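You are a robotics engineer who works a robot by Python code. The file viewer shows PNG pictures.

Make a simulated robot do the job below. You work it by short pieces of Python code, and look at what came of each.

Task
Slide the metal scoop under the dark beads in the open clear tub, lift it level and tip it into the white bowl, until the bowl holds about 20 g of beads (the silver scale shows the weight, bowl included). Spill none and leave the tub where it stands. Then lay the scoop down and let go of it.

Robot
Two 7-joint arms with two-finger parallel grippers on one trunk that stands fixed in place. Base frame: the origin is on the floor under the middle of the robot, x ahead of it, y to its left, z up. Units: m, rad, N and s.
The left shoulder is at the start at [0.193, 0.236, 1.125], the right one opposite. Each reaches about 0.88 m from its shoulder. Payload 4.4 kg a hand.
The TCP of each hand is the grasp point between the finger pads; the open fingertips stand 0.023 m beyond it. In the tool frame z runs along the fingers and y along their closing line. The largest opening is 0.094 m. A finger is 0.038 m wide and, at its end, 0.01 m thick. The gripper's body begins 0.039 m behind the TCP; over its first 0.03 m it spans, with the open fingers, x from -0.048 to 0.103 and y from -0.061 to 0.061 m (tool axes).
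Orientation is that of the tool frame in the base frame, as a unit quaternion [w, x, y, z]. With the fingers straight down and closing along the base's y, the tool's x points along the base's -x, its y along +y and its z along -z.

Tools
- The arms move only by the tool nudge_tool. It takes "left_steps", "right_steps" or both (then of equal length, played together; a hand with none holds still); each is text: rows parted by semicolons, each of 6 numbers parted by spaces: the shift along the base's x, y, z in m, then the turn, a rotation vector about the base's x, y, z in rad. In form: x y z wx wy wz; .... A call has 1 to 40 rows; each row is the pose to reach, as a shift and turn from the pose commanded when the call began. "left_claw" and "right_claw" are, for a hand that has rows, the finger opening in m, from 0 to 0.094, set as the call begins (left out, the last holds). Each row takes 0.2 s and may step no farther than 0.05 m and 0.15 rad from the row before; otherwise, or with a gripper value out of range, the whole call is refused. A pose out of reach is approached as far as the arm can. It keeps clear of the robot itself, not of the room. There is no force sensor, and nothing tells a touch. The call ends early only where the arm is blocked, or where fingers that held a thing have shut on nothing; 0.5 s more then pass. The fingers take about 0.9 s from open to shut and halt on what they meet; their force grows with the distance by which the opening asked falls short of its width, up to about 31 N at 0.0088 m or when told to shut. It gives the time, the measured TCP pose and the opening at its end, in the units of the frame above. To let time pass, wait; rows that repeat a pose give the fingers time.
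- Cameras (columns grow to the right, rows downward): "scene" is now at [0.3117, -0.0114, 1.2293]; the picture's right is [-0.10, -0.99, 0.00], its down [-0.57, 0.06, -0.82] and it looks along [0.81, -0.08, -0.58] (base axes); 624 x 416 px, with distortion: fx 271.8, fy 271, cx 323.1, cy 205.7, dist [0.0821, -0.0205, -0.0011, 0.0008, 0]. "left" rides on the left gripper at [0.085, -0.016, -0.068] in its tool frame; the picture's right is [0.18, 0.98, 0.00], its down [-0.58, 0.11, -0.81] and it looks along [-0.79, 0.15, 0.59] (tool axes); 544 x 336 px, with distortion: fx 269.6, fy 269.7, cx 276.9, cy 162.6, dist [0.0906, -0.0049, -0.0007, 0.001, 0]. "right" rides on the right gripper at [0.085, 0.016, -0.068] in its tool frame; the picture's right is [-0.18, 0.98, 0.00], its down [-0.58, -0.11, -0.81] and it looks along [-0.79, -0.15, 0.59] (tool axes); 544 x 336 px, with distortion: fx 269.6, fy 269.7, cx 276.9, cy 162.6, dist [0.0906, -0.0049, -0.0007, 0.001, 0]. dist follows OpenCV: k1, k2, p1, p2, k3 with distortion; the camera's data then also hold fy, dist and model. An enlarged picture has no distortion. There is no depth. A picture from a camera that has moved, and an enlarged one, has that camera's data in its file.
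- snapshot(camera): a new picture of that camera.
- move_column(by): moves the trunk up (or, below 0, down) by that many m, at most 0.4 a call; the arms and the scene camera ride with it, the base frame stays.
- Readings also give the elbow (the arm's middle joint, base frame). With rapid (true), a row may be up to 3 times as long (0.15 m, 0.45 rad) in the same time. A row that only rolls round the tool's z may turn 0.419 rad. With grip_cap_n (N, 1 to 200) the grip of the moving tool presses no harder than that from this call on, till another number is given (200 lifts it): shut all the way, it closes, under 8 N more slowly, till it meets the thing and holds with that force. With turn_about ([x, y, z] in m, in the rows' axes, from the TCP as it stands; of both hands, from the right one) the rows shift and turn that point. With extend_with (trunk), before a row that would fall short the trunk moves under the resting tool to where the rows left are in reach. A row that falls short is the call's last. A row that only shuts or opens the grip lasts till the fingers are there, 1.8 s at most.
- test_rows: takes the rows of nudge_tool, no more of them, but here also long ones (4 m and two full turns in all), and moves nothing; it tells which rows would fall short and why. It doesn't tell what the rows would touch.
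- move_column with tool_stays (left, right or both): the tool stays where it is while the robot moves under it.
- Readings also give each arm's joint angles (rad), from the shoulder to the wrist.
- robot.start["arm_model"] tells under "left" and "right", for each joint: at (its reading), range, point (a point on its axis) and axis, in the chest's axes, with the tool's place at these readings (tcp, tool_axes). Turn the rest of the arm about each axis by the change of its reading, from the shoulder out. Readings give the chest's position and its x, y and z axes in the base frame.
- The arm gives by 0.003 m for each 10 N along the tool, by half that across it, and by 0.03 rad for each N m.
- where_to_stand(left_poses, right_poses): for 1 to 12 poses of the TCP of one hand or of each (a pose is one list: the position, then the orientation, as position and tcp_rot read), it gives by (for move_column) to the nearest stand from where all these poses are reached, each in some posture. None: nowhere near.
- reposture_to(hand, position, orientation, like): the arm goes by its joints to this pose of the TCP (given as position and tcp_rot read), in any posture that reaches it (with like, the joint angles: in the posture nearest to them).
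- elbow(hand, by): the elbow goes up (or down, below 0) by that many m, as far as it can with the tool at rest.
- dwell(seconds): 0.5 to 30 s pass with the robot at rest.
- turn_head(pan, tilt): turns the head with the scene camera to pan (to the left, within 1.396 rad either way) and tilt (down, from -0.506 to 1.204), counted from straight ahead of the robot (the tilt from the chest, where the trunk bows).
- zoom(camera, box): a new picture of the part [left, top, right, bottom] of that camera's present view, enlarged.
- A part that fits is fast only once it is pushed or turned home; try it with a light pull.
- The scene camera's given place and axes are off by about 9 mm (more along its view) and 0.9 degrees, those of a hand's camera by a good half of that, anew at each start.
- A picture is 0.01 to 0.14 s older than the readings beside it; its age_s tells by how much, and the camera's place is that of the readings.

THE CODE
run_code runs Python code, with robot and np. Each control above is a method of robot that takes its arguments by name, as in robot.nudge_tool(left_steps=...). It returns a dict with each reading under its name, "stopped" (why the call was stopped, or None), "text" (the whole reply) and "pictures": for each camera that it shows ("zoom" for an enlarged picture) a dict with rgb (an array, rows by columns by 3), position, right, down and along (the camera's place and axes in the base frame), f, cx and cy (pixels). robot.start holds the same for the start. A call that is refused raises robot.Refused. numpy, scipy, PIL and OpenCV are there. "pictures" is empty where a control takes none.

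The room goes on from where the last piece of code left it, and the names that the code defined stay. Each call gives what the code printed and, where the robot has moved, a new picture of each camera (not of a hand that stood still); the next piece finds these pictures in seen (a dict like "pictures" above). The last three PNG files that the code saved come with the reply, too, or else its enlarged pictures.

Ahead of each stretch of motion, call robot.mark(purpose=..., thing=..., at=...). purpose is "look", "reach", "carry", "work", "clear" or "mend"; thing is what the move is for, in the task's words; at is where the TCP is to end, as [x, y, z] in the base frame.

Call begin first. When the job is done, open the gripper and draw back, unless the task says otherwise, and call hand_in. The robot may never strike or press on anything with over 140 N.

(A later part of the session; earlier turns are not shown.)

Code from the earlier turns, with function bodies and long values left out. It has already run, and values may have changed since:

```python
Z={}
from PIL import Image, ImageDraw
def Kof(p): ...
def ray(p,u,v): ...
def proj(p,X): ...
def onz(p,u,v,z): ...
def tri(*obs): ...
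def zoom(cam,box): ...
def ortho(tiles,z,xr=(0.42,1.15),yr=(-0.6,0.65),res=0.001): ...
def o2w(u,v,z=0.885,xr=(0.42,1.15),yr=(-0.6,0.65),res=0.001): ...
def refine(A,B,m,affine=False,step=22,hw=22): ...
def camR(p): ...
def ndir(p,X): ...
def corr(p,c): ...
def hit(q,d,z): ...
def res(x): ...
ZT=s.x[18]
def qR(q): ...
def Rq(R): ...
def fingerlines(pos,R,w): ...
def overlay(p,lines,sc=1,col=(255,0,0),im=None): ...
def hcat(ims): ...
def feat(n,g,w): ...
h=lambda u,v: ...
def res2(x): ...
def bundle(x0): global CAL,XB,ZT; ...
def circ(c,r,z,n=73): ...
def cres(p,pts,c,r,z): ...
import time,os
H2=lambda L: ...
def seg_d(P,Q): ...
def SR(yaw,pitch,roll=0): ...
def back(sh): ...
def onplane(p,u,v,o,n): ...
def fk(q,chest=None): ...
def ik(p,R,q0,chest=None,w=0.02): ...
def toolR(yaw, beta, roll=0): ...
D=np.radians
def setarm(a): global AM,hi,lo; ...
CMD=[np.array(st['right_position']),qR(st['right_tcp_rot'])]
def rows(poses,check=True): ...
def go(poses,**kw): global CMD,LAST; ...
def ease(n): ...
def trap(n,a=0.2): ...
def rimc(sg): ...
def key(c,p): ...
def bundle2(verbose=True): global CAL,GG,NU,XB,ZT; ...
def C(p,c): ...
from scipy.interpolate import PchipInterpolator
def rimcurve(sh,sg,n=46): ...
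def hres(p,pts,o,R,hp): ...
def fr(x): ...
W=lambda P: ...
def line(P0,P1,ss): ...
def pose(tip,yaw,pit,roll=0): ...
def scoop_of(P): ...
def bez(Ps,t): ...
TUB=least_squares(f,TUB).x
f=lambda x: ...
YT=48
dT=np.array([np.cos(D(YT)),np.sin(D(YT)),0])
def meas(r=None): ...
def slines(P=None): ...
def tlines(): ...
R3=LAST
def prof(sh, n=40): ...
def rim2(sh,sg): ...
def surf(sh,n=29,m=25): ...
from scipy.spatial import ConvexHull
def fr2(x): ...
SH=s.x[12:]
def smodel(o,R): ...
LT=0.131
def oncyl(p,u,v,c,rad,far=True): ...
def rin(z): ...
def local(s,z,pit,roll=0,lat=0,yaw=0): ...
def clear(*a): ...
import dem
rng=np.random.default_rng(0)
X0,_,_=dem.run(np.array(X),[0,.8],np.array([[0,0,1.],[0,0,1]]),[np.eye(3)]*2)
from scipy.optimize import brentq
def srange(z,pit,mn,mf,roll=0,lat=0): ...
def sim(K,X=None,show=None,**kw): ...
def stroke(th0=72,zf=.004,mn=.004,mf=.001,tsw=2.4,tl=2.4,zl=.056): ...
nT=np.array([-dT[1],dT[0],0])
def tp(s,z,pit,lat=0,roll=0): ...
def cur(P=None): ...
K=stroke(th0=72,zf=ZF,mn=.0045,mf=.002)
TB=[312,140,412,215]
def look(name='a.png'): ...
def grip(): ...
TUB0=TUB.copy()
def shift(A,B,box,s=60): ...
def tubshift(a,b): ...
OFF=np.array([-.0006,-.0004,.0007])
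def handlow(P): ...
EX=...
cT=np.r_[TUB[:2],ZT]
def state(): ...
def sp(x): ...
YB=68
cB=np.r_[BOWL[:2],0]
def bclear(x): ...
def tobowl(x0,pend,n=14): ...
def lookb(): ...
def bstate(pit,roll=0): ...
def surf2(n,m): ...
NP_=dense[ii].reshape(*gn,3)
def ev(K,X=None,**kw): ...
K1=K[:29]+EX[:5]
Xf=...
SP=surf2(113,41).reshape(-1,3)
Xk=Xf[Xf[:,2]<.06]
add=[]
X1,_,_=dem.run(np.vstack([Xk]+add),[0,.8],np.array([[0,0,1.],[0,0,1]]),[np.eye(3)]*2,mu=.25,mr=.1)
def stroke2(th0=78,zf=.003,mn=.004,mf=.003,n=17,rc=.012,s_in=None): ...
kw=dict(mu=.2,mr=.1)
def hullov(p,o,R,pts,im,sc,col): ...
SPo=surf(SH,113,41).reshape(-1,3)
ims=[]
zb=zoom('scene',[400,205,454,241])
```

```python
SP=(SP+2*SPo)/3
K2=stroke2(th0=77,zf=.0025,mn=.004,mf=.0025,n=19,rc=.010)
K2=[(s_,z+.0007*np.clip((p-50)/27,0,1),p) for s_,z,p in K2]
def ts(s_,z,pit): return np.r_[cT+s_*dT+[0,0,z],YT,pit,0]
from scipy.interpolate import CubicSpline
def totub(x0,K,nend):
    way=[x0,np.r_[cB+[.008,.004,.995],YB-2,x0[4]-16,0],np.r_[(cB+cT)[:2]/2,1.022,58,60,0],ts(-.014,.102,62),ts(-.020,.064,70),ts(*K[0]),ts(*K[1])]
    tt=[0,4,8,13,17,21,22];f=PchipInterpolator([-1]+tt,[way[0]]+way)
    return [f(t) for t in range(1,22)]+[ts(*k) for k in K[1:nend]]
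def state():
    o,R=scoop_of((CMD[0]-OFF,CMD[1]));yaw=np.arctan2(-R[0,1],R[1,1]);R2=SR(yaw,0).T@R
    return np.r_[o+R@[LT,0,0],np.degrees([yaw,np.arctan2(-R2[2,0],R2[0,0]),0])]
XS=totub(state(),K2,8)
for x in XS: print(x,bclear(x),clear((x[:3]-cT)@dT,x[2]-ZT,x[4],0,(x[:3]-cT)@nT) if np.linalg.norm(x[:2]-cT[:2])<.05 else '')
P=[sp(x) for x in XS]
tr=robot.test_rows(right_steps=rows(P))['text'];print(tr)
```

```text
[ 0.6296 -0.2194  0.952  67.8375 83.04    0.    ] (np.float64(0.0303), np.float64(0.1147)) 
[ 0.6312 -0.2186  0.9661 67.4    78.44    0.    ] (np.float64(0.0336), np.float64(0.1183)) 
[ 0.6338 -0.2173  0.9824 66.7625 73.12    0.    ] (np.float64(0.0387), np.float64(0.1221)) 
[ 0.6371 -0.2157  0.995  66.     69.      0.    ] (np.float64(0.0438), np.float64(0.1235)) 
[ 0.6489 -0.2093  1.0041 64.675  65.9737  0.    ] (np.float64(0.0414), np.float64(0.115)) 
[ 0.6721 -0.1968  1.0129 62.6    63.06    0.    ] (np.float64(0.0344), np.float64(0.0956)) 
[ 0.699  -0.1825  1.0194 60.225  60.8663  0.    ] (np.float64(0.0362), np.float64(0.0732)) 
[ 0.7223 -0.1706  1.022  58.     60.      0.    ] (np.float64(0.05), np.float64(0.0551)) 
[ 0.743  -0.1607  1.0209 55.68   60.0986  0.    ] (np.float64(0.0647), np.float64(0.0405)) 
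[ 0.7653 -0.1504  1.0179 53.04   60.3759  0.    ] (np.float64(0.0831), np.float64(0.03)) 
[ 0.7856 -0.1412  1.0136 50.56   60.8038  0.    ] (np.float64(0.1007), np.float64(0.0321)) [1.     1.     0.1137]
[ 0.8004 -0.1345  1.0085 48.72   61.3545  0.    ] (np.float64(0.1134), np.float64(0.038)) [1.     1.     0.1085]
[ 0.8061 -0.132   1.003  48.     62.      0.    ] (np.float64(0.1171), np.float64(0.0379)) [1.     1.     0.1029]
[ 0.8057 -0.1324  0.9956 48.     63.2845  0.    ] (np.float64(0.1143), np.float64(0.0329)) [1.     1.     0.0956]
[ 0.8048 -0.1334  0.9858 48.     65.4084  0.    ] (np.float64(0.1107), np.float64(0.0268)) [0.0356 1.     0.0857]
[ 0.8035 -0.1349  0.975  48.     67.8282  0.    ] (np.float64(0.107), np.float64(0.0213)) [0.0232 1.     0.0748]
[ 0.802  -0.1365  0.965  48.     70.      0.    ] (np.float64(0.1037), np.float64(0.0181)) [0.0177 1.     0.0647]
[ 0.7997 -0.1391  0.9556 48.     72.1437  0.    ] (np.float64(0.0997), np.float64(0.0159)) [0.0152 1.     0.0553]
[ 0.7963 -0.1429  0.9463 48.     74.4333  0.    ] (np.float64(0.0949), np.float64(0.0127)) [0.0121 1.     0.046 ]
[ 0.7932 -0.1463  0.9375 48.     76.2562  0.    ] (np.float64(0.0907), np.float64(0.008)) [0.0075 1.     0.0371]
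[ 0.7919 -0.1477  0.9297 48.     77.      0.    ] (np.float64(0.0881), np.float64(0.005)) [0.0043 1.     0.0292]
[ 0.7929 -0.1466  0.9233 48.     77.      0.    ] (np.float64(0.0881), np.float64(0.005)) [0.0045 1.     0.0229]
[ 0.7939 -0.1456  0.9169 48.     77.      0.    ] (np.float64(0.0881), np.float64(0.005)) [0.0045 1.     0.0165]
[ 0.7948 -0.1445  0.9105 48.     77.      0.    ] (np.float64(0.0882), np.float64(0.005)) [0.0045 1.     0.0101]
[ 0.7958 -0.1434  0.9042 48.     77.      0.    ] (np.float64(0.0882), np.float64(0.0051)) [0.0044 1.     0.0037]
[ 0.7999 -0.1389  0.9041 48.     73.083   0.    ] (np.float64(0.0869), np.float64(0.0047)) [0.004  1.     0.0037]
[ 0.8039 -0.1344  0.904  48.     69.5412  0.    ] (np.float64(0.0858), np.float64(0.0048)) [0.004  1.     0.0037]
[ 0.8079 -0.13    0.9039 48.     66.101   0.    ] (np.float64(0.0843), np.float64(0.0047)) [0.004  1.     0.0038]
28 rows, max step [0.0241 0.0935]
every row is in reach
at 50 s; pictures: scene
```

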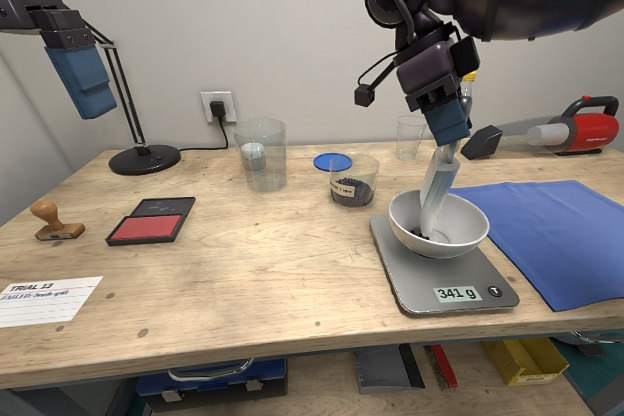

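```python
robot.mark(purpose='work',thing='dark beads in the clear tub',at=[float(v) for v in P[-1][0]]);r=go(P)
a,b=look();w=tubshift(a,b);print(cur(meas()))
hcat([overlay(zoom('scene',[400,212,466,256]),[],1),overlay(zoom('scene',[425,275,495,312]),[],1)]).save('c.png')
```

```text
28 rows, max step [0.0241 0.0935]
t: 55.6
left_position: [0.5616, 0.2204, 1.1977]
left_tcp_rot: [0.0, 0.0, 1.0, 0.0]
left_width: 0.094
left_joint angles: [1.906, 1.332, -0.723, 2.018, 2.004, -2.012, 1.271]
left_elbow: [0.4472, 0.505, 1.2037]
right_position: [0.7793, -0.1657, 1.0881]
right_tcp_rot: [0.016, 0.936, 0.33, -0.124]
right_width: 0.0219
right_joint angles: [2.363, 0.881, -1.85, 1.159, -1.009, 1.689, -0.012]
right_elbow: [0.5237, -0.3402, 1.2718]
right joints allow a turn about the tool's z of: [3.142, -2.967]
trunk travel left (down, up): [-0.126, 0.262]
chest position: [0.1448, 0.0001, 1.1184]
chest axes: [[0.8966, 0.0, -0.4428], [0.0, 1.0, 0.0], [0.4428, 0.0, 0.8966]]
head pan, tilt: [-0.103, 0.616]
err [ 0.0006 -0.0002  0.0004] [ 0.0012 -0.0023  0.0041]
scene [-10.7622  -4.2778] [ 1.5703 -0.8782] 0.95 [0.0029 0.0043 0.    ] s,lat 0.00511646639877638 0.0007574826273915343
left [12.7584  7.5269] [-0.4425  1.0992] 0.94 [0.0027 0.0041 0.    ] s,lat 0.004862332189193427 0.0007250486619405603
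[-0.0113 -0.0004  0.0041 48.1128 65.9618 -0.135 ]
at 57 s; pictures: scene, right, a.png, b.png, c.png
```

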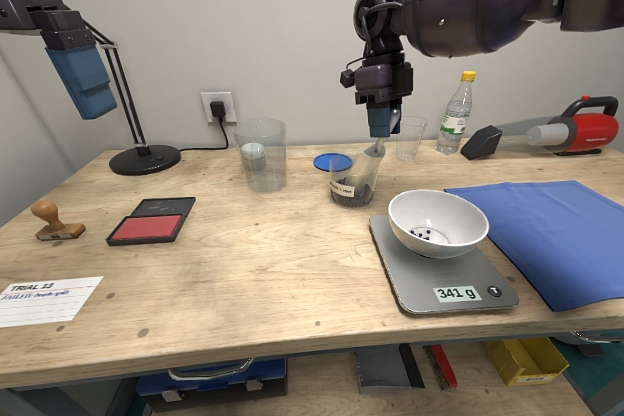

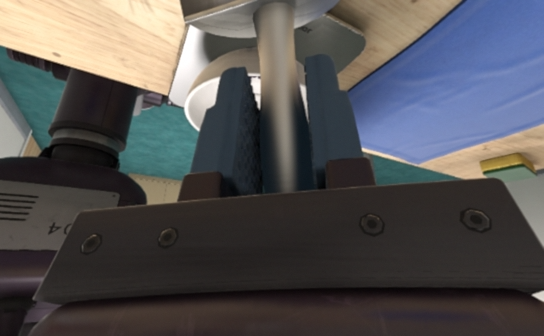

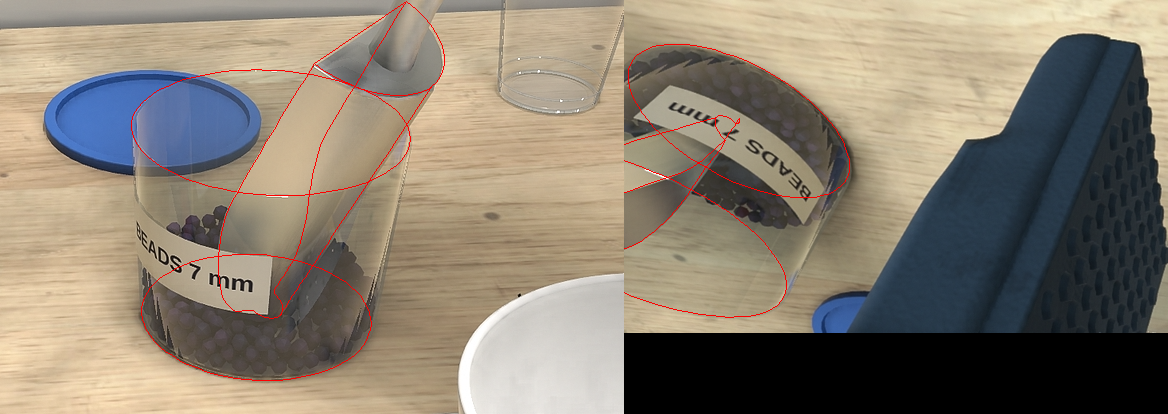

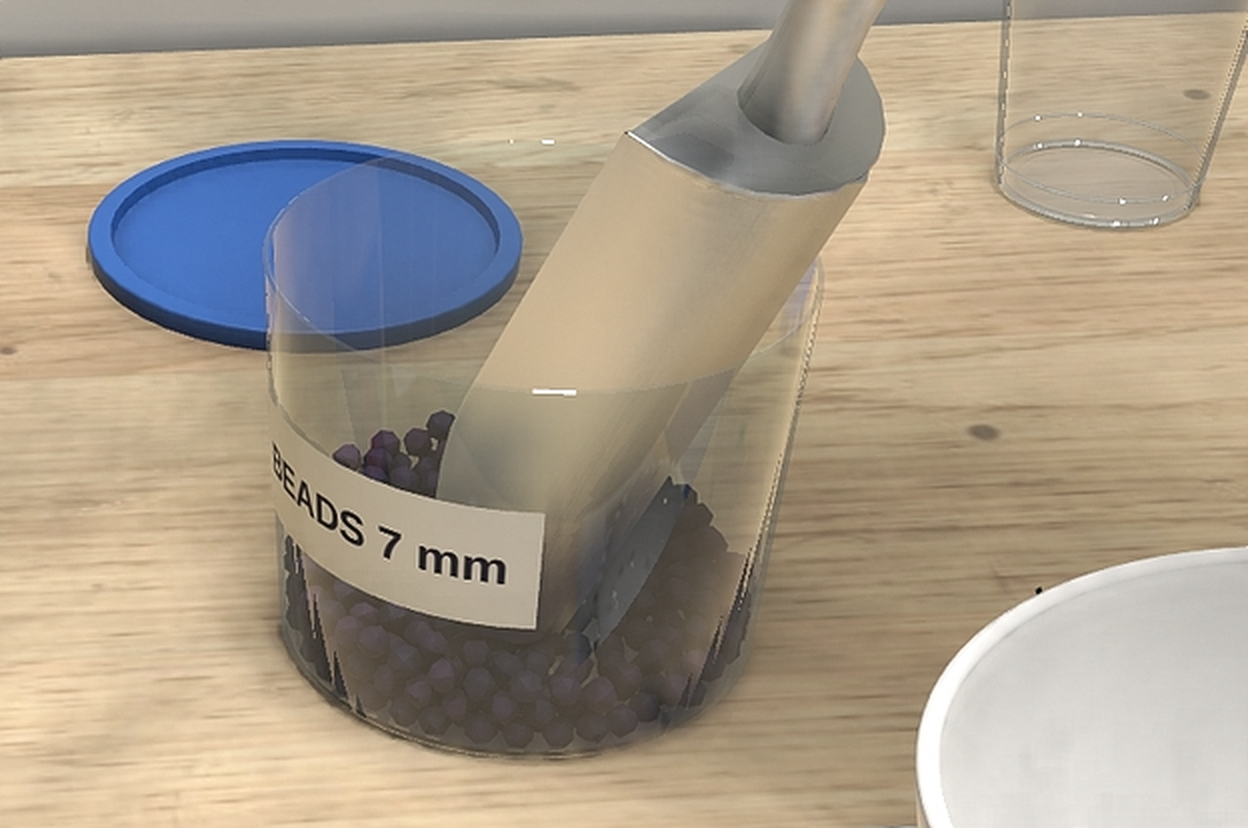

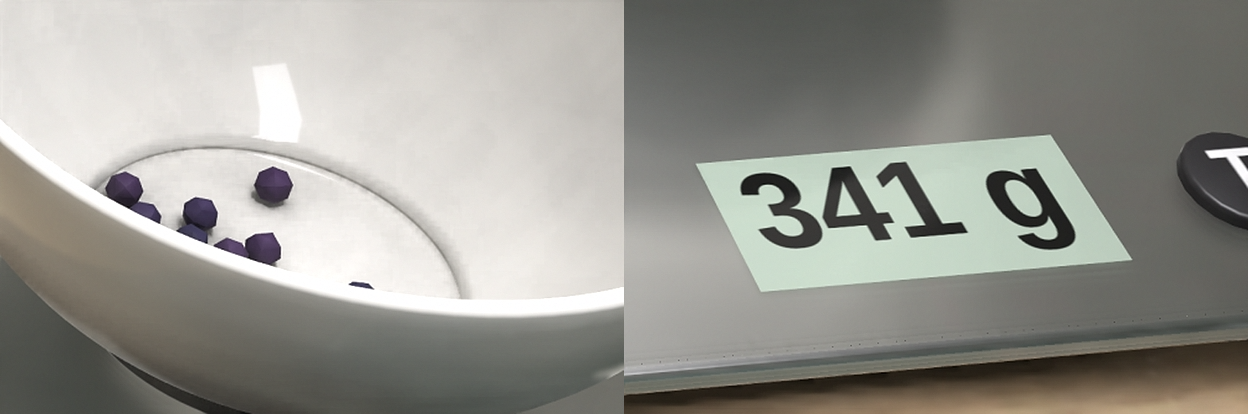

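```python
print(np.round(K2[8:],4))
OFF=np.array([-.0006,-.0004,.0002])
P=[tp(*k) for k in K2[8:17]]
robot.mark(purpose='work',thing='dark beads in the clear tub',at=[float(v) for v in P[-1][0]]);r=go(P)
a,b=look();w=tubshift(a,b);print(cur(meas()));overlay(zoom('left',[0,70,90,140]),[],2).save('c.png')
```

```text
[[-0.0053  0.0028 62.9367]
 [ 0.0007  0.0028 60.0551]
 [ 0.0068  0.0027 56.8764]
 [ 0.0128  0.0026 54.4723]
 [ 0.0188  0.0025 51.8361]
 [ 0.0248  0.0027 49.2374]
 [ 0.0303  0.0049 46.5067]
 [ 0.0341  0.0095 43.8323]
 [ 0.0361  0.0151 41.1489]
 [ 0.0377  0.0209 38.3836]
 [ 0.0394  0.0267 35.4939]
 [ 0.0411  0.0324 32.3266]
 [ 0.0426  0.0382 28.9532]
 [ 0.0438  0.0441 25.9708]
 [ 0.0448  0.0501 22.9248]
 [ 0.0457  0.056  19.3684]]
9 rows, max step [0.0054 0.0555]
t: 58.9
left_position: [0.5615, 0.2203, 1.1983]
left_tcp_rot: [0.0, 0.0, 1.0, 0.0]
left_width: 0.094
left_joint angles: [1.908, 1.332, -0.721, 2.018, 2.005, -2.012, 1.271]
left_elbow: [0.4472, 0.505, 1.2037]
right_position: [0.7615, -0.1847, 1.0631]
right_tcp_rot: [-0.087, 0.934, 0.34, 0.068]
right_width: 0.0219
right_joint angles: [2.297, 1.164, -1.756, 1.525, -1.084, 1.23, 0.042]
right_elbow: [0.484, -0.4377, 1.2597]
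right joints allow a turn about the tool's z of: [3.316, -3.142]
trunk travel left (down, up): [-0.126, 0.262]
chest position: [0.145, 0.0, 1.1183]
chest axes: [[0.8965, 0.0001, -0.4431], [-0.0001, 1.0, 0.0001], [0.4431, 0.0, 0.8965]]
head pan, tilt: [-0.103, 0.616]
err [-0.     -0.0001 -0.0001] [ 0.0007 -0.0051  0.0038]
scene [-14.7674  -5.937 ] [ 1.1952 -1.0375] 0.96 [0.0041 0.0055 0.    ] s,lat 0.006823557396138294 0.000677045091426231
left [18.0939  8.7048] [ 0.6048 -0.0614] 0.98 [0.0038 0.0054 0.    ] s,lat 0.006503617618918027 0.0008003656060654169
[ 0.0359  0.0001  0.0156 48.0562 40.9221 -0.2494]
at 60 s; pictures: scene, right, a.png, b.png, c.png
```

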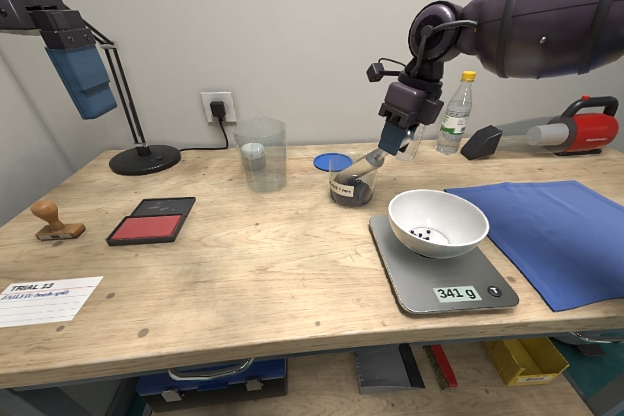

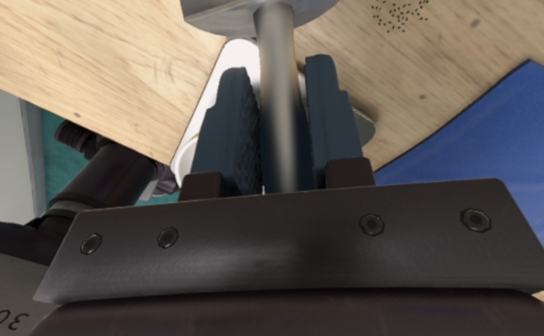

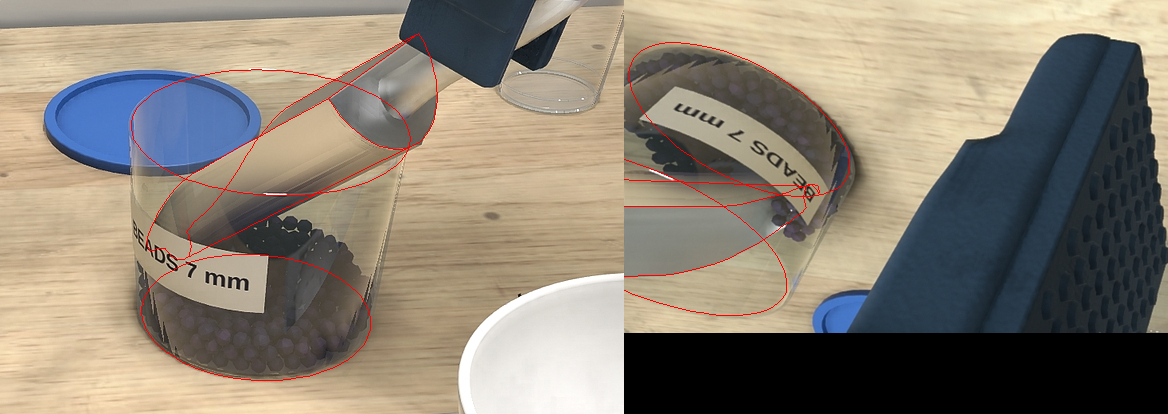

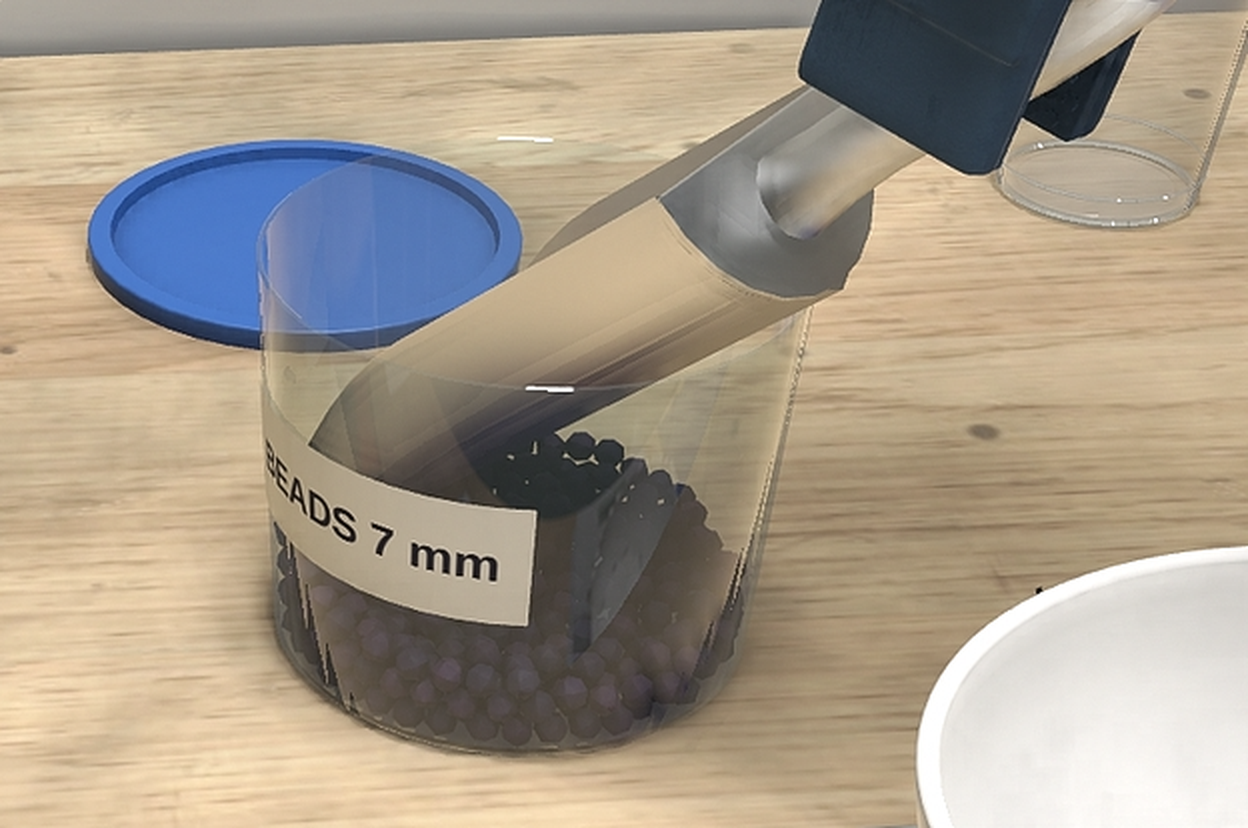

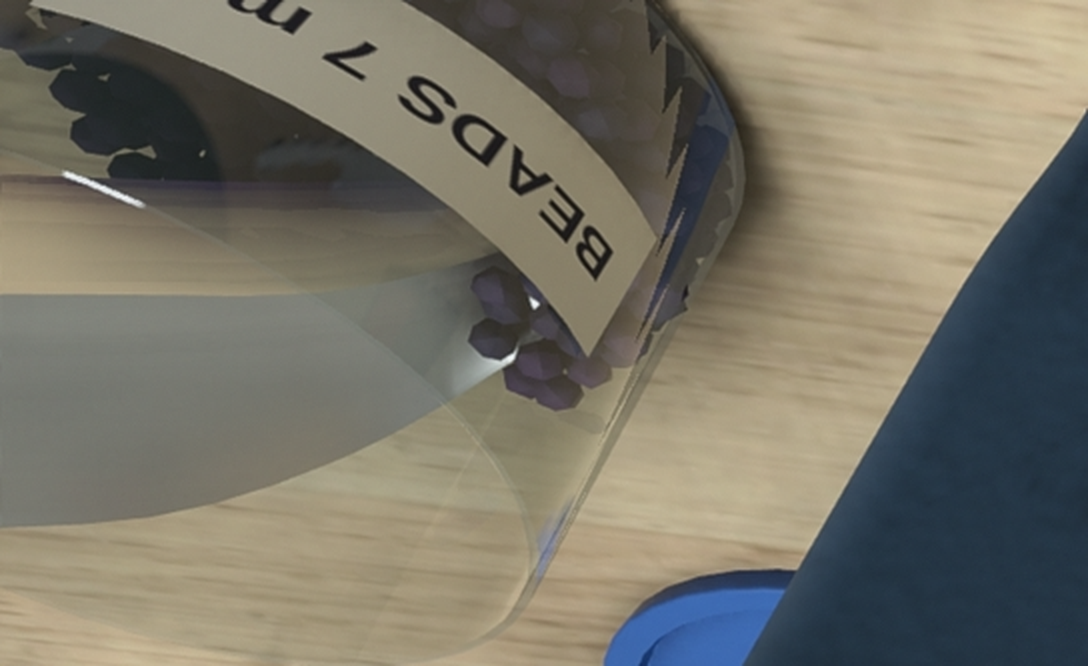

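```python
TUB[:2]=TUB0[:2]+np.mean(w,0)[:2];cT=np.r_[TUB[:2],ZT];OFF=np.array([-.0006,-.0004,.0007])
P=[tp(*k) for k in K2[17:]+EX]
robot.mark(purpose='work',thing='dark beads in the clear tub',at=[float(v) for v in P[-1][0]]);r=go(P)
overlay(zoom('scene',[342,128,384,156]),[],1.5).save('a.png');overlay(zoom('scene',[300,120,440,220]),[],2).save('b.png')
a=zoom('scene',TB);b=zoom('left',[0,30,160,145]);w=tubshift(a,b)
```

```text
17 rows, max step [0.0111 0.0621]
t: 63.8
left_position: [0.5619, 0.2204, 1.1978]
left_tcp_rot: [0.0, 0.0, 1.0, 0.0]
left_width: 0.094
left_joint angles: [1.904, 1.332, -0.723, 2.018, 2.004, -2.011, 1.269]
left_elbow: [0.4472, 0.505, 1.2037]
right_position: [0.6975, -0.2561, 1.0465]
right_tcp_rot: [-0.263, 0.817, 0.316, 0.405]
right_width: 0.0219
right_joint angles: [1.946, 1.669, -1.576, 2.0, -0.902, 0.377, -0.386]
right_elbow: [0.3471, -0.5686, 1.2125]
right joints allow a turn about the tool's z of: [4.363, -2.793]
trunk travel left (down, up): [-0.126, 0.262]
chest position: [0.1449, 0.0, 1.1188]
chest axes: [[0.8971, 0.0, -0.4418], [0.0, 1.0, 0.0], [0.4418, 0.0, 0.8971]]
head pan, tilt: [-0.103, 0.616]
err [ 0.0009  0.0005 -0.0017] [-0.0019 -0.0032  0.0009]
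scene [-18.5945  -6.1355] [ 2.0409 -0.6885] 0.93 [0.0046 0.0073 0.    ] s,lat 0.008486257856796357 0.0014176090511981575
left [21.1018 10.8095] [-0.6236  0.0296] 0.98 [0.0046 0.0067 0.    ] s,lat 0.008078342608278128 0.0010680290000653209
at 64 s; pictures: scene, right, a.png, b.png
```

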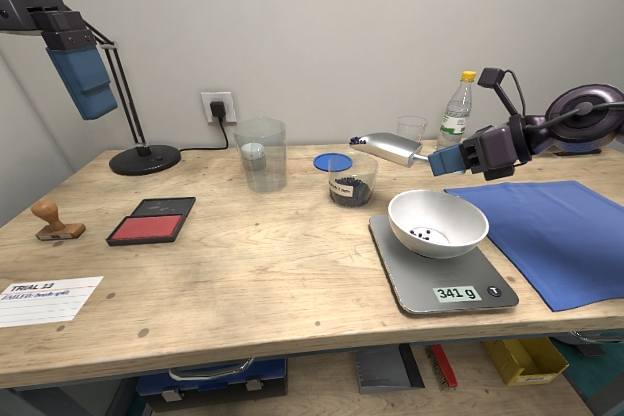

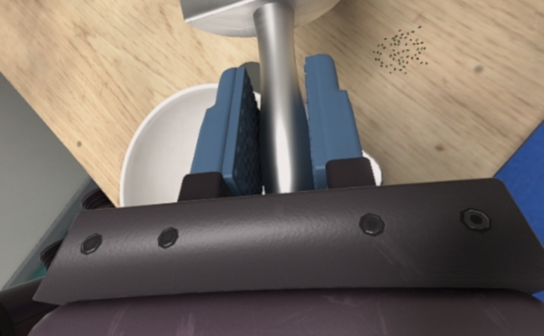

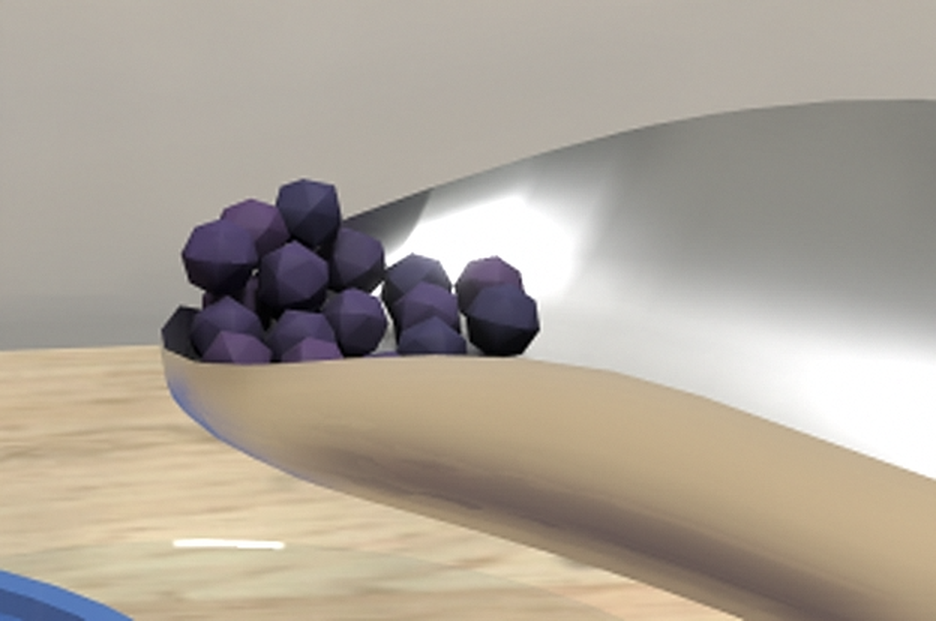

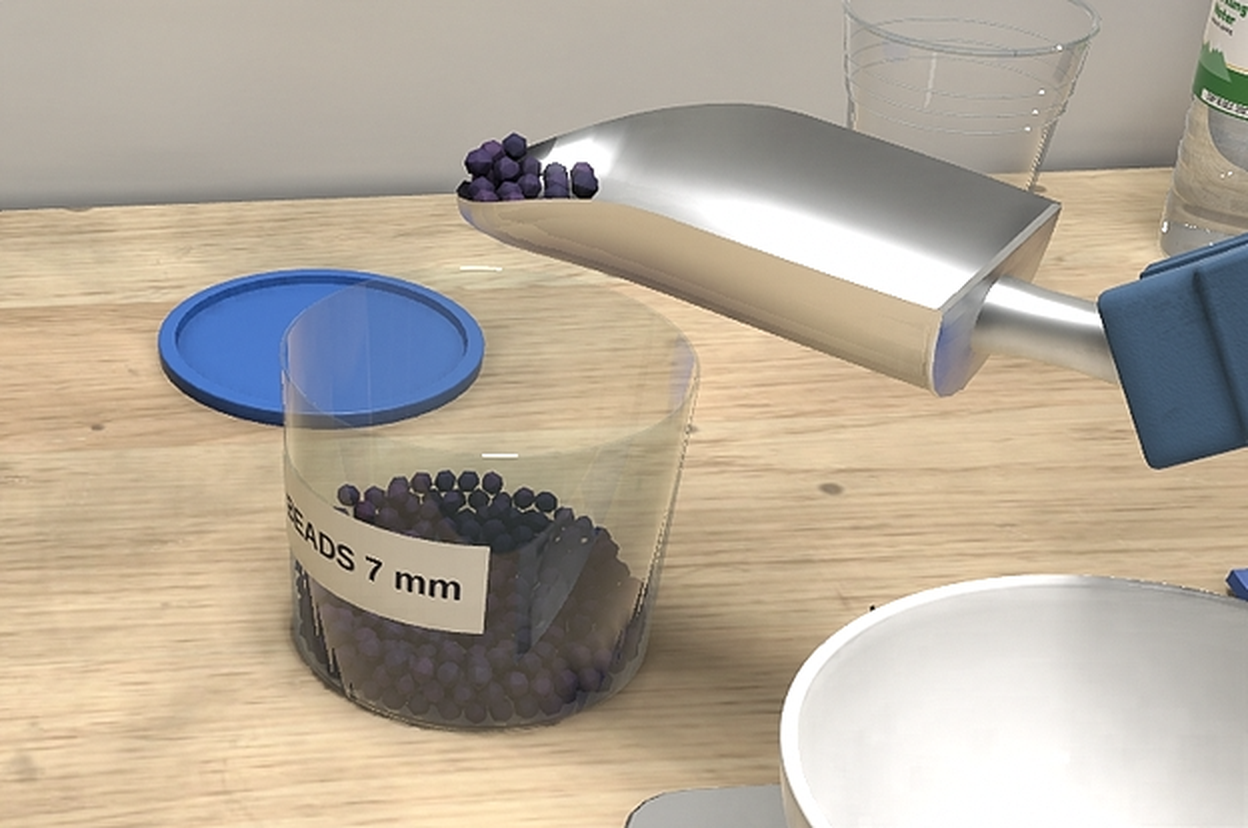

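```python
TUB[:2]=TUB0[:2]+np.mean(w,0)[:2];cT=np.r_[TUB[:2],ZT]
x0=state();x1=np.r_[cT+[0,0,.185],60,-20,0]
XS=[x0+(x1-x0)*e for e in ease(8)]+tobowl(x1,[9,12,15,18,22,27,33,40,47,54,61,68,74,79,83,85])
P=[sp(x) for x in XS];print(min(bclear(x)[0] for x in XS))
tr=robot.test_rows(right_steps=rows(P))['text'];print(tr)
if 'every row' in tr:
    robot.mark(purpose='work',thing='tip beads into the white bowl',at=[float(v) for v in P[-1][0]]);r=go(P);time.sleep(2);lookb()
```

```text
0.01
38 rows, max step [0.0238 0.1222]
every row is in reach
38 rows, max step [0.0238 0.1222]
t: 72.5
left_position: [0.5604, 0.2209, 1.1994]
left_tcp_rot: [0.001, 0.0, 1.0, 0.0]
left_width: 0.094
left_joint angles: [1.899, 1.33, -0.724, 2.018, 2.0, -2.009, 1.267]
left_elbow: [0.443, 0.5076, 1.2024]
right_position: [0.6376, -0.2065, 1.1351]
right_tcp_rot: [0.139, 0.84, 0.464, -0.244]
right_width: 0.0219
right_joint angles: [2.436, 1.11, -1.745, 1.71, -1.119, 2.007, 0.012]
right_elbow: [0.4776, -0.4067, 1.3056]
right joints allow a turn about the tool's z of: [3.316, -2.967]
trunk travel left (down, up): [-0.126, 0.262]
chest position: [0.143, 0.0006, 1.1188]
chest axes: [[0.8993, 0.0001, -0.4374], [-0.0001, 1.0, 0.0], [0.4374, 0.0, 0.8993]]
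head pan, tilt: [-0.103, 0.616]
err [ 0.0008 -0.0009  0.0005] [ 0.002  -0.0033  0.0028]
at 74 s; pictures: scene, right, a.png, b.png
```

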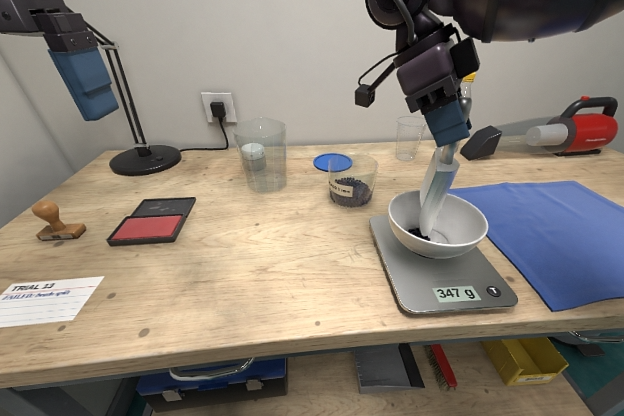

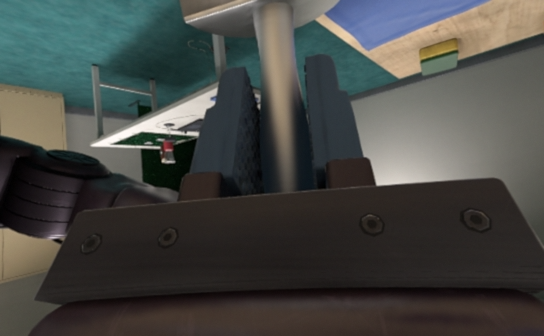

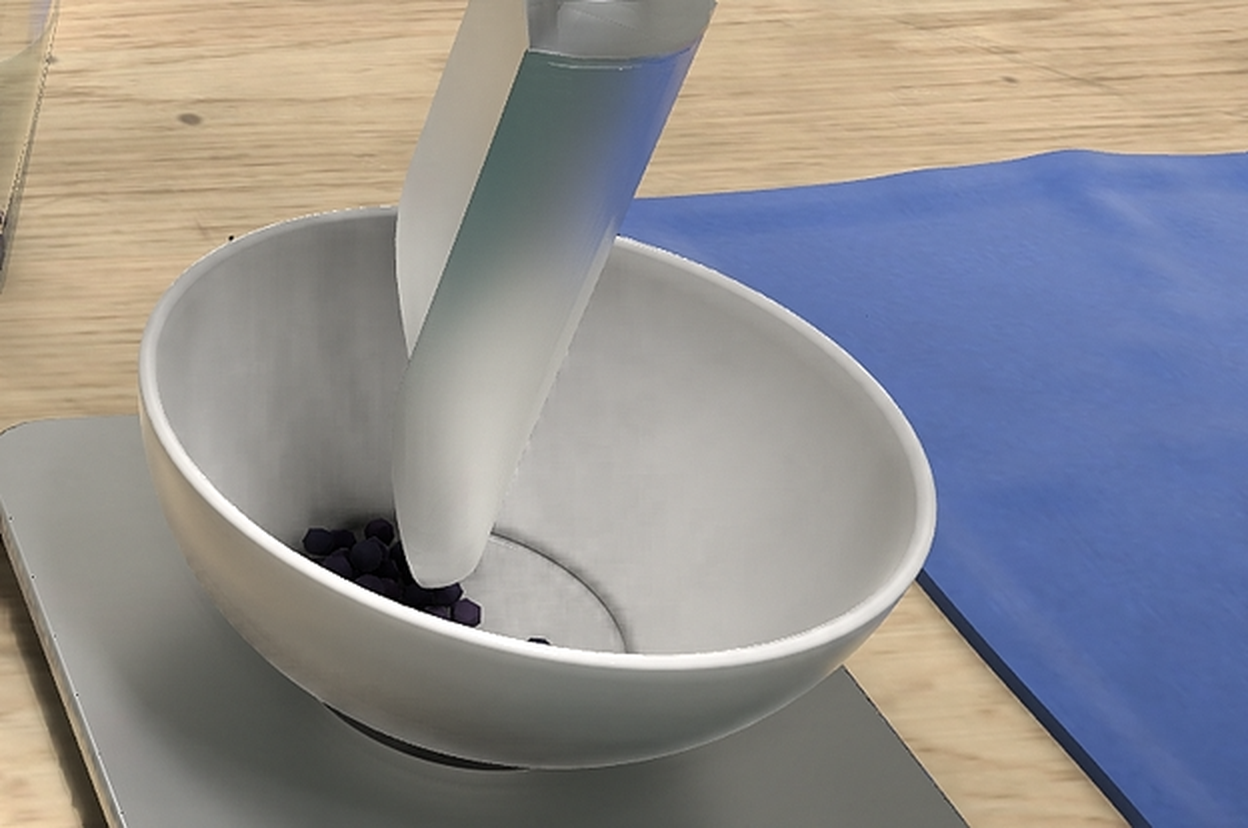

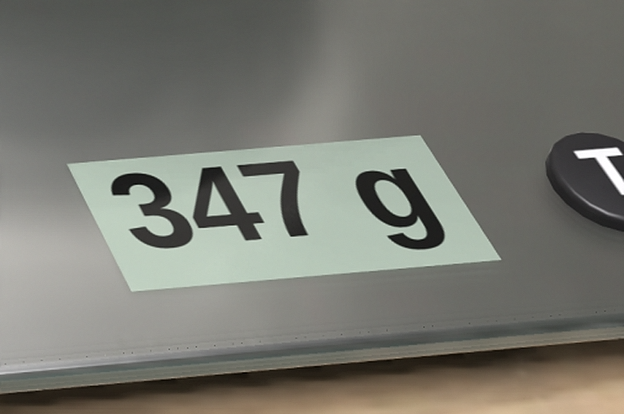

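```python
overlay(zoom('scene',[290,130,450,237]),[],2).save('a.png');overlay(zoom('scene',[350,190,560,330]),[],2).save('b.png')
hcat([overlay(zoom('scene',[400,205,454,241]),[],1),overlay(zoom('scene',[425,275,495,312]),[],1)]).save('c.png')
```

```text
at 74 s; pictures: a.png, b.png, c.png
```

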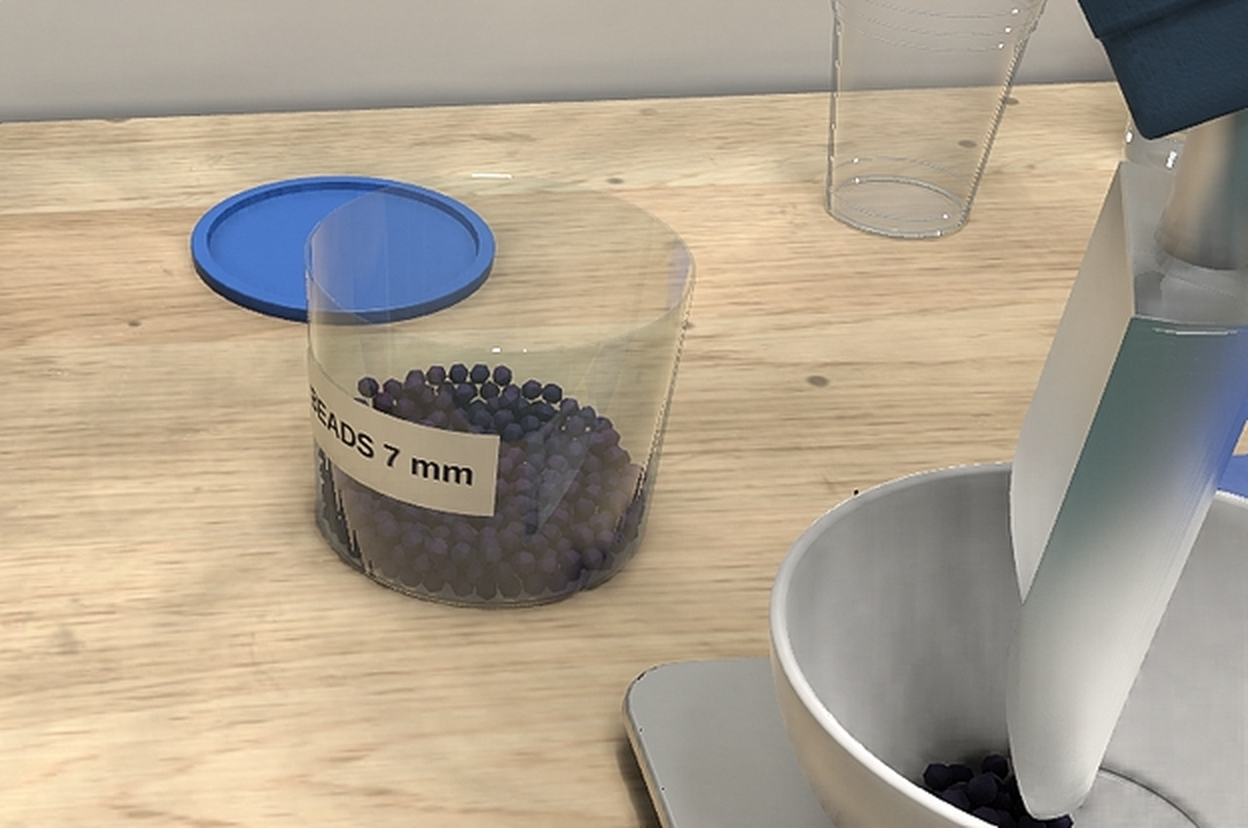

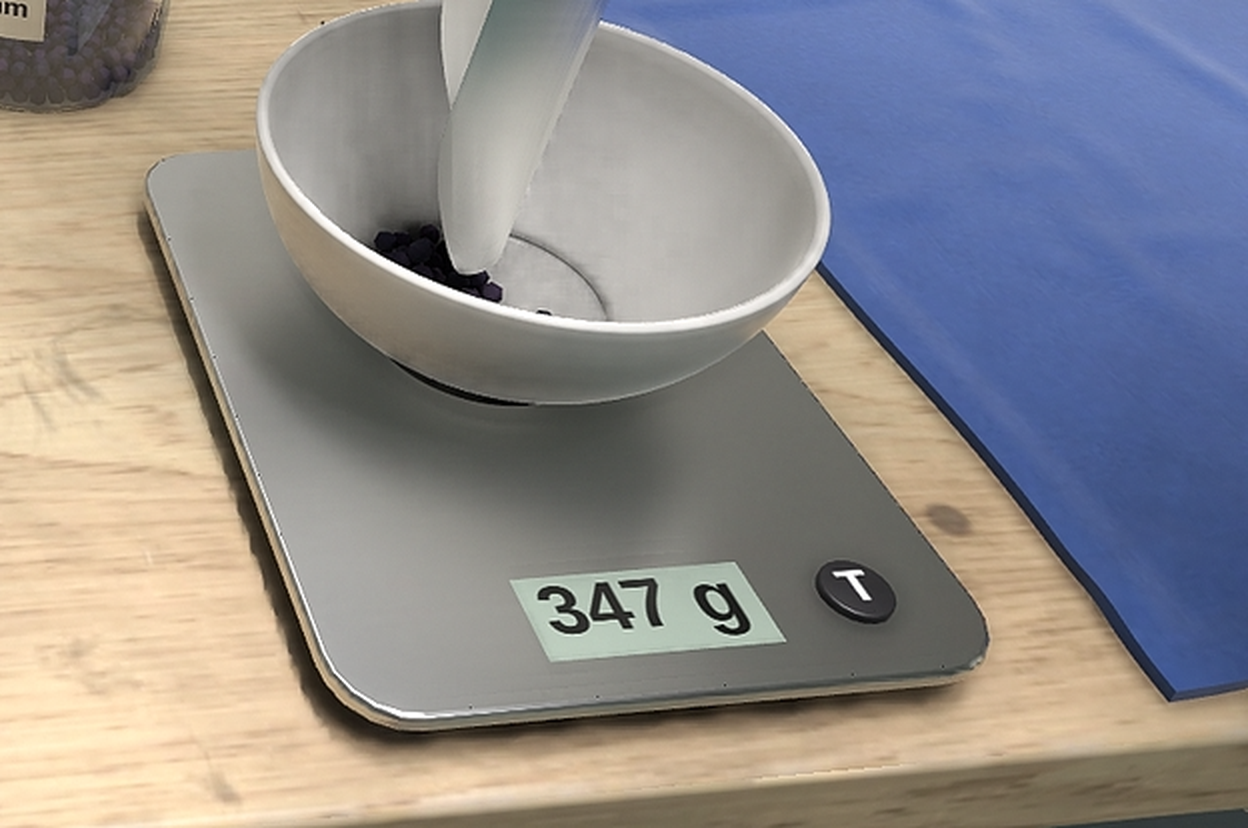

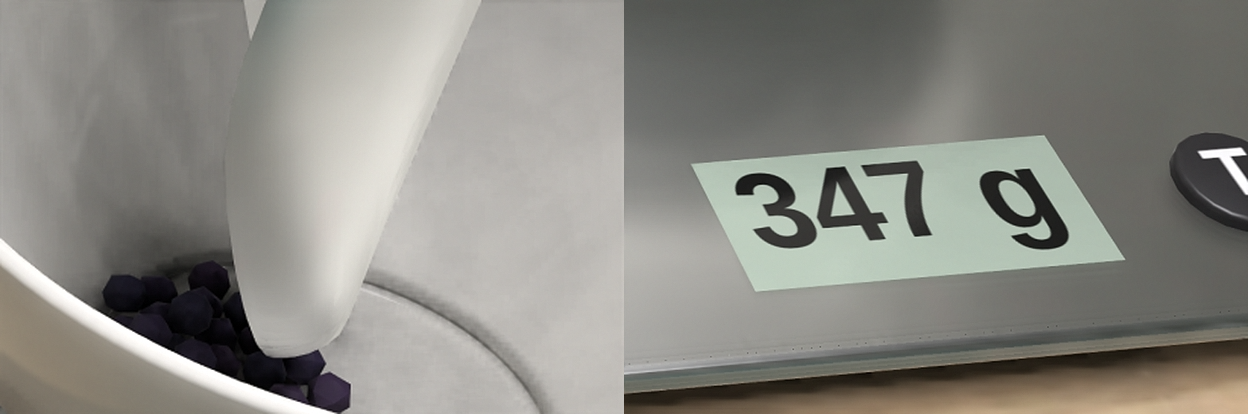

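```python
K3=stroke2(th0=75,zf=.0025,mn=.004,mf=.005,n=19,rc=.010)
K3=[(s_,z+.0007*np.clip((p-50)/27,0,1),p) for s_,z,p in K3]
x0=state();OFF=np.array([-.0006,-.0004,.0004])
XS=totub(x0,K3,12);P=[sp(x) for x in XS];print(K3[11],min(bclear(x)[0] for x in XS),min(bclear(x)[1] for x in XS))
tr=robot.test_rows(right_steps=rows(P))['text'];print(tr)
if 'every row' in tr:
    robot.mark(purpose='work',thing='dark beads in the clear tub',at=[float(v) for v in P[-1][0]]);r=go(P)
    a,b=look();w=tubshift(a,b);print(cur(meas()))
    hcat([overlay(zoom('scene',[400,212,466,256]),[],1),overlay(zoom('scene',[425,275,495,312]),[],1)]).save('b.png')
```

```text
(np.float64(0.013254031778241852), np.float64(0.0026079608977166123), 54.16420605478361) 0.0303 0.0045
32 rows, max step [0.0245 0.0935]
every row is in reach
32 rows, max step [0.0245 0.0935]
t: 80.4
left_position: [0.5619, 0.2208, 1.1987]
left_tcp_rot: [0.0, 0.0, 1.0, 0.0]
left_width: 0.094
left_joint angles: [1.906, 1.332, -0.719, 2.018, 2.005, -2.014, 1.272]
left_elbow: [0.4456, 0.505, 1.2002]
right_position: [0.7726, -0.1724, 1.074]
right_tcp_rot: [-0.035, 0.941, 0.336, -0.033]
right_width: 0.0219
right_joint angles: [2.339, 1.016, -1.801, 1.335, -1.038, 1.471, 0.024]
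right_elbow: [0.5055, -0.385, 1.2702]
right joints allow a turn about the tool's z of: [3.316, -3.142]
trunk travel left (down, up): [-0.126, 0.262]
chest position: [0.1452, -0.0003, 1.1173]
chest axes: [[0.896, 0.0, -0.444], [0.0, 1.0, 0.0], [0.444, 0.0, 0.896]]
head pan, tilt: [-0.103, 0.616]
err [ 0.0003 -0.0006  0.0002] [ 0.0033 -0.0013  0.0023]
scene [-18.2531  -7.0641] [ 0.5433 -1.2632] 0.96 [0.0048 0.0065 0.    ] s,lat 0.008054341167607379 0.0007785479919745559
left [21.5567 11.6816] [0.1009 0.8884] 0.96 [0.0046 0.0066 0.    ] s,lat 0.008004270873472523 0.0009590212144679229
[ 0.0128 -0.0001  0.0035 48.2273 53.9741  0.1159]
at 81 s; pictures: scene, right, a.png, b.png
```

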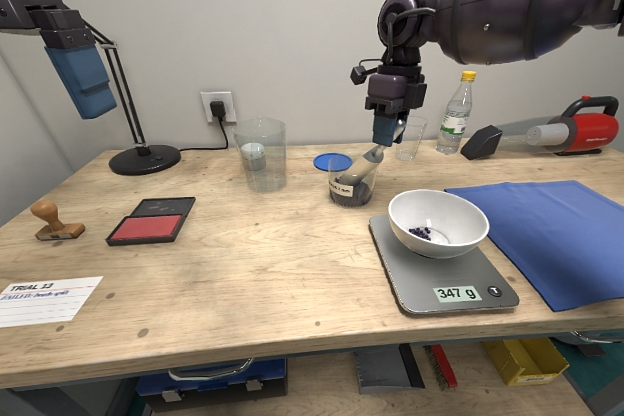

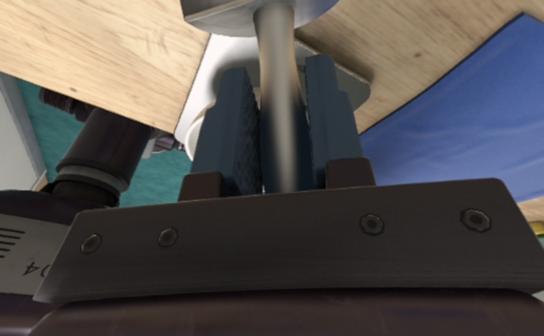

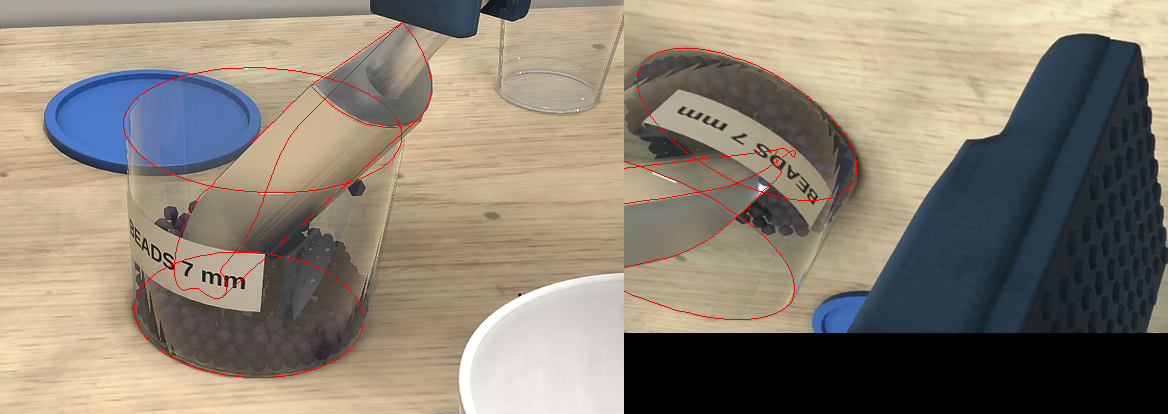

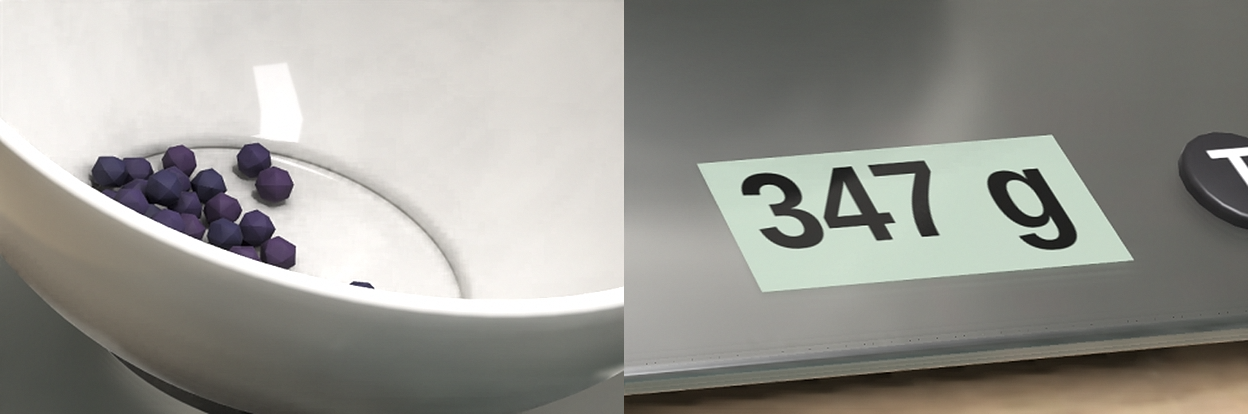

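```python
a_old=a
print(onz(C(a,'scene'),357,187,ZT+.0035))
a=zoom('scene',TB);hcat([overlay(a_old,[]),overlay(a,[])]).save('a.png')
overlay(zoom('scene',[350,160,395,190]),[],2).save('b.png')
overlay(zoom('left',[0,60,110,150]),[],2).save('c.png')
```

```text
[ 0.9159 -0.1895  0.9045]
at 85 s; pictures: a.png, b.png, c.png
```

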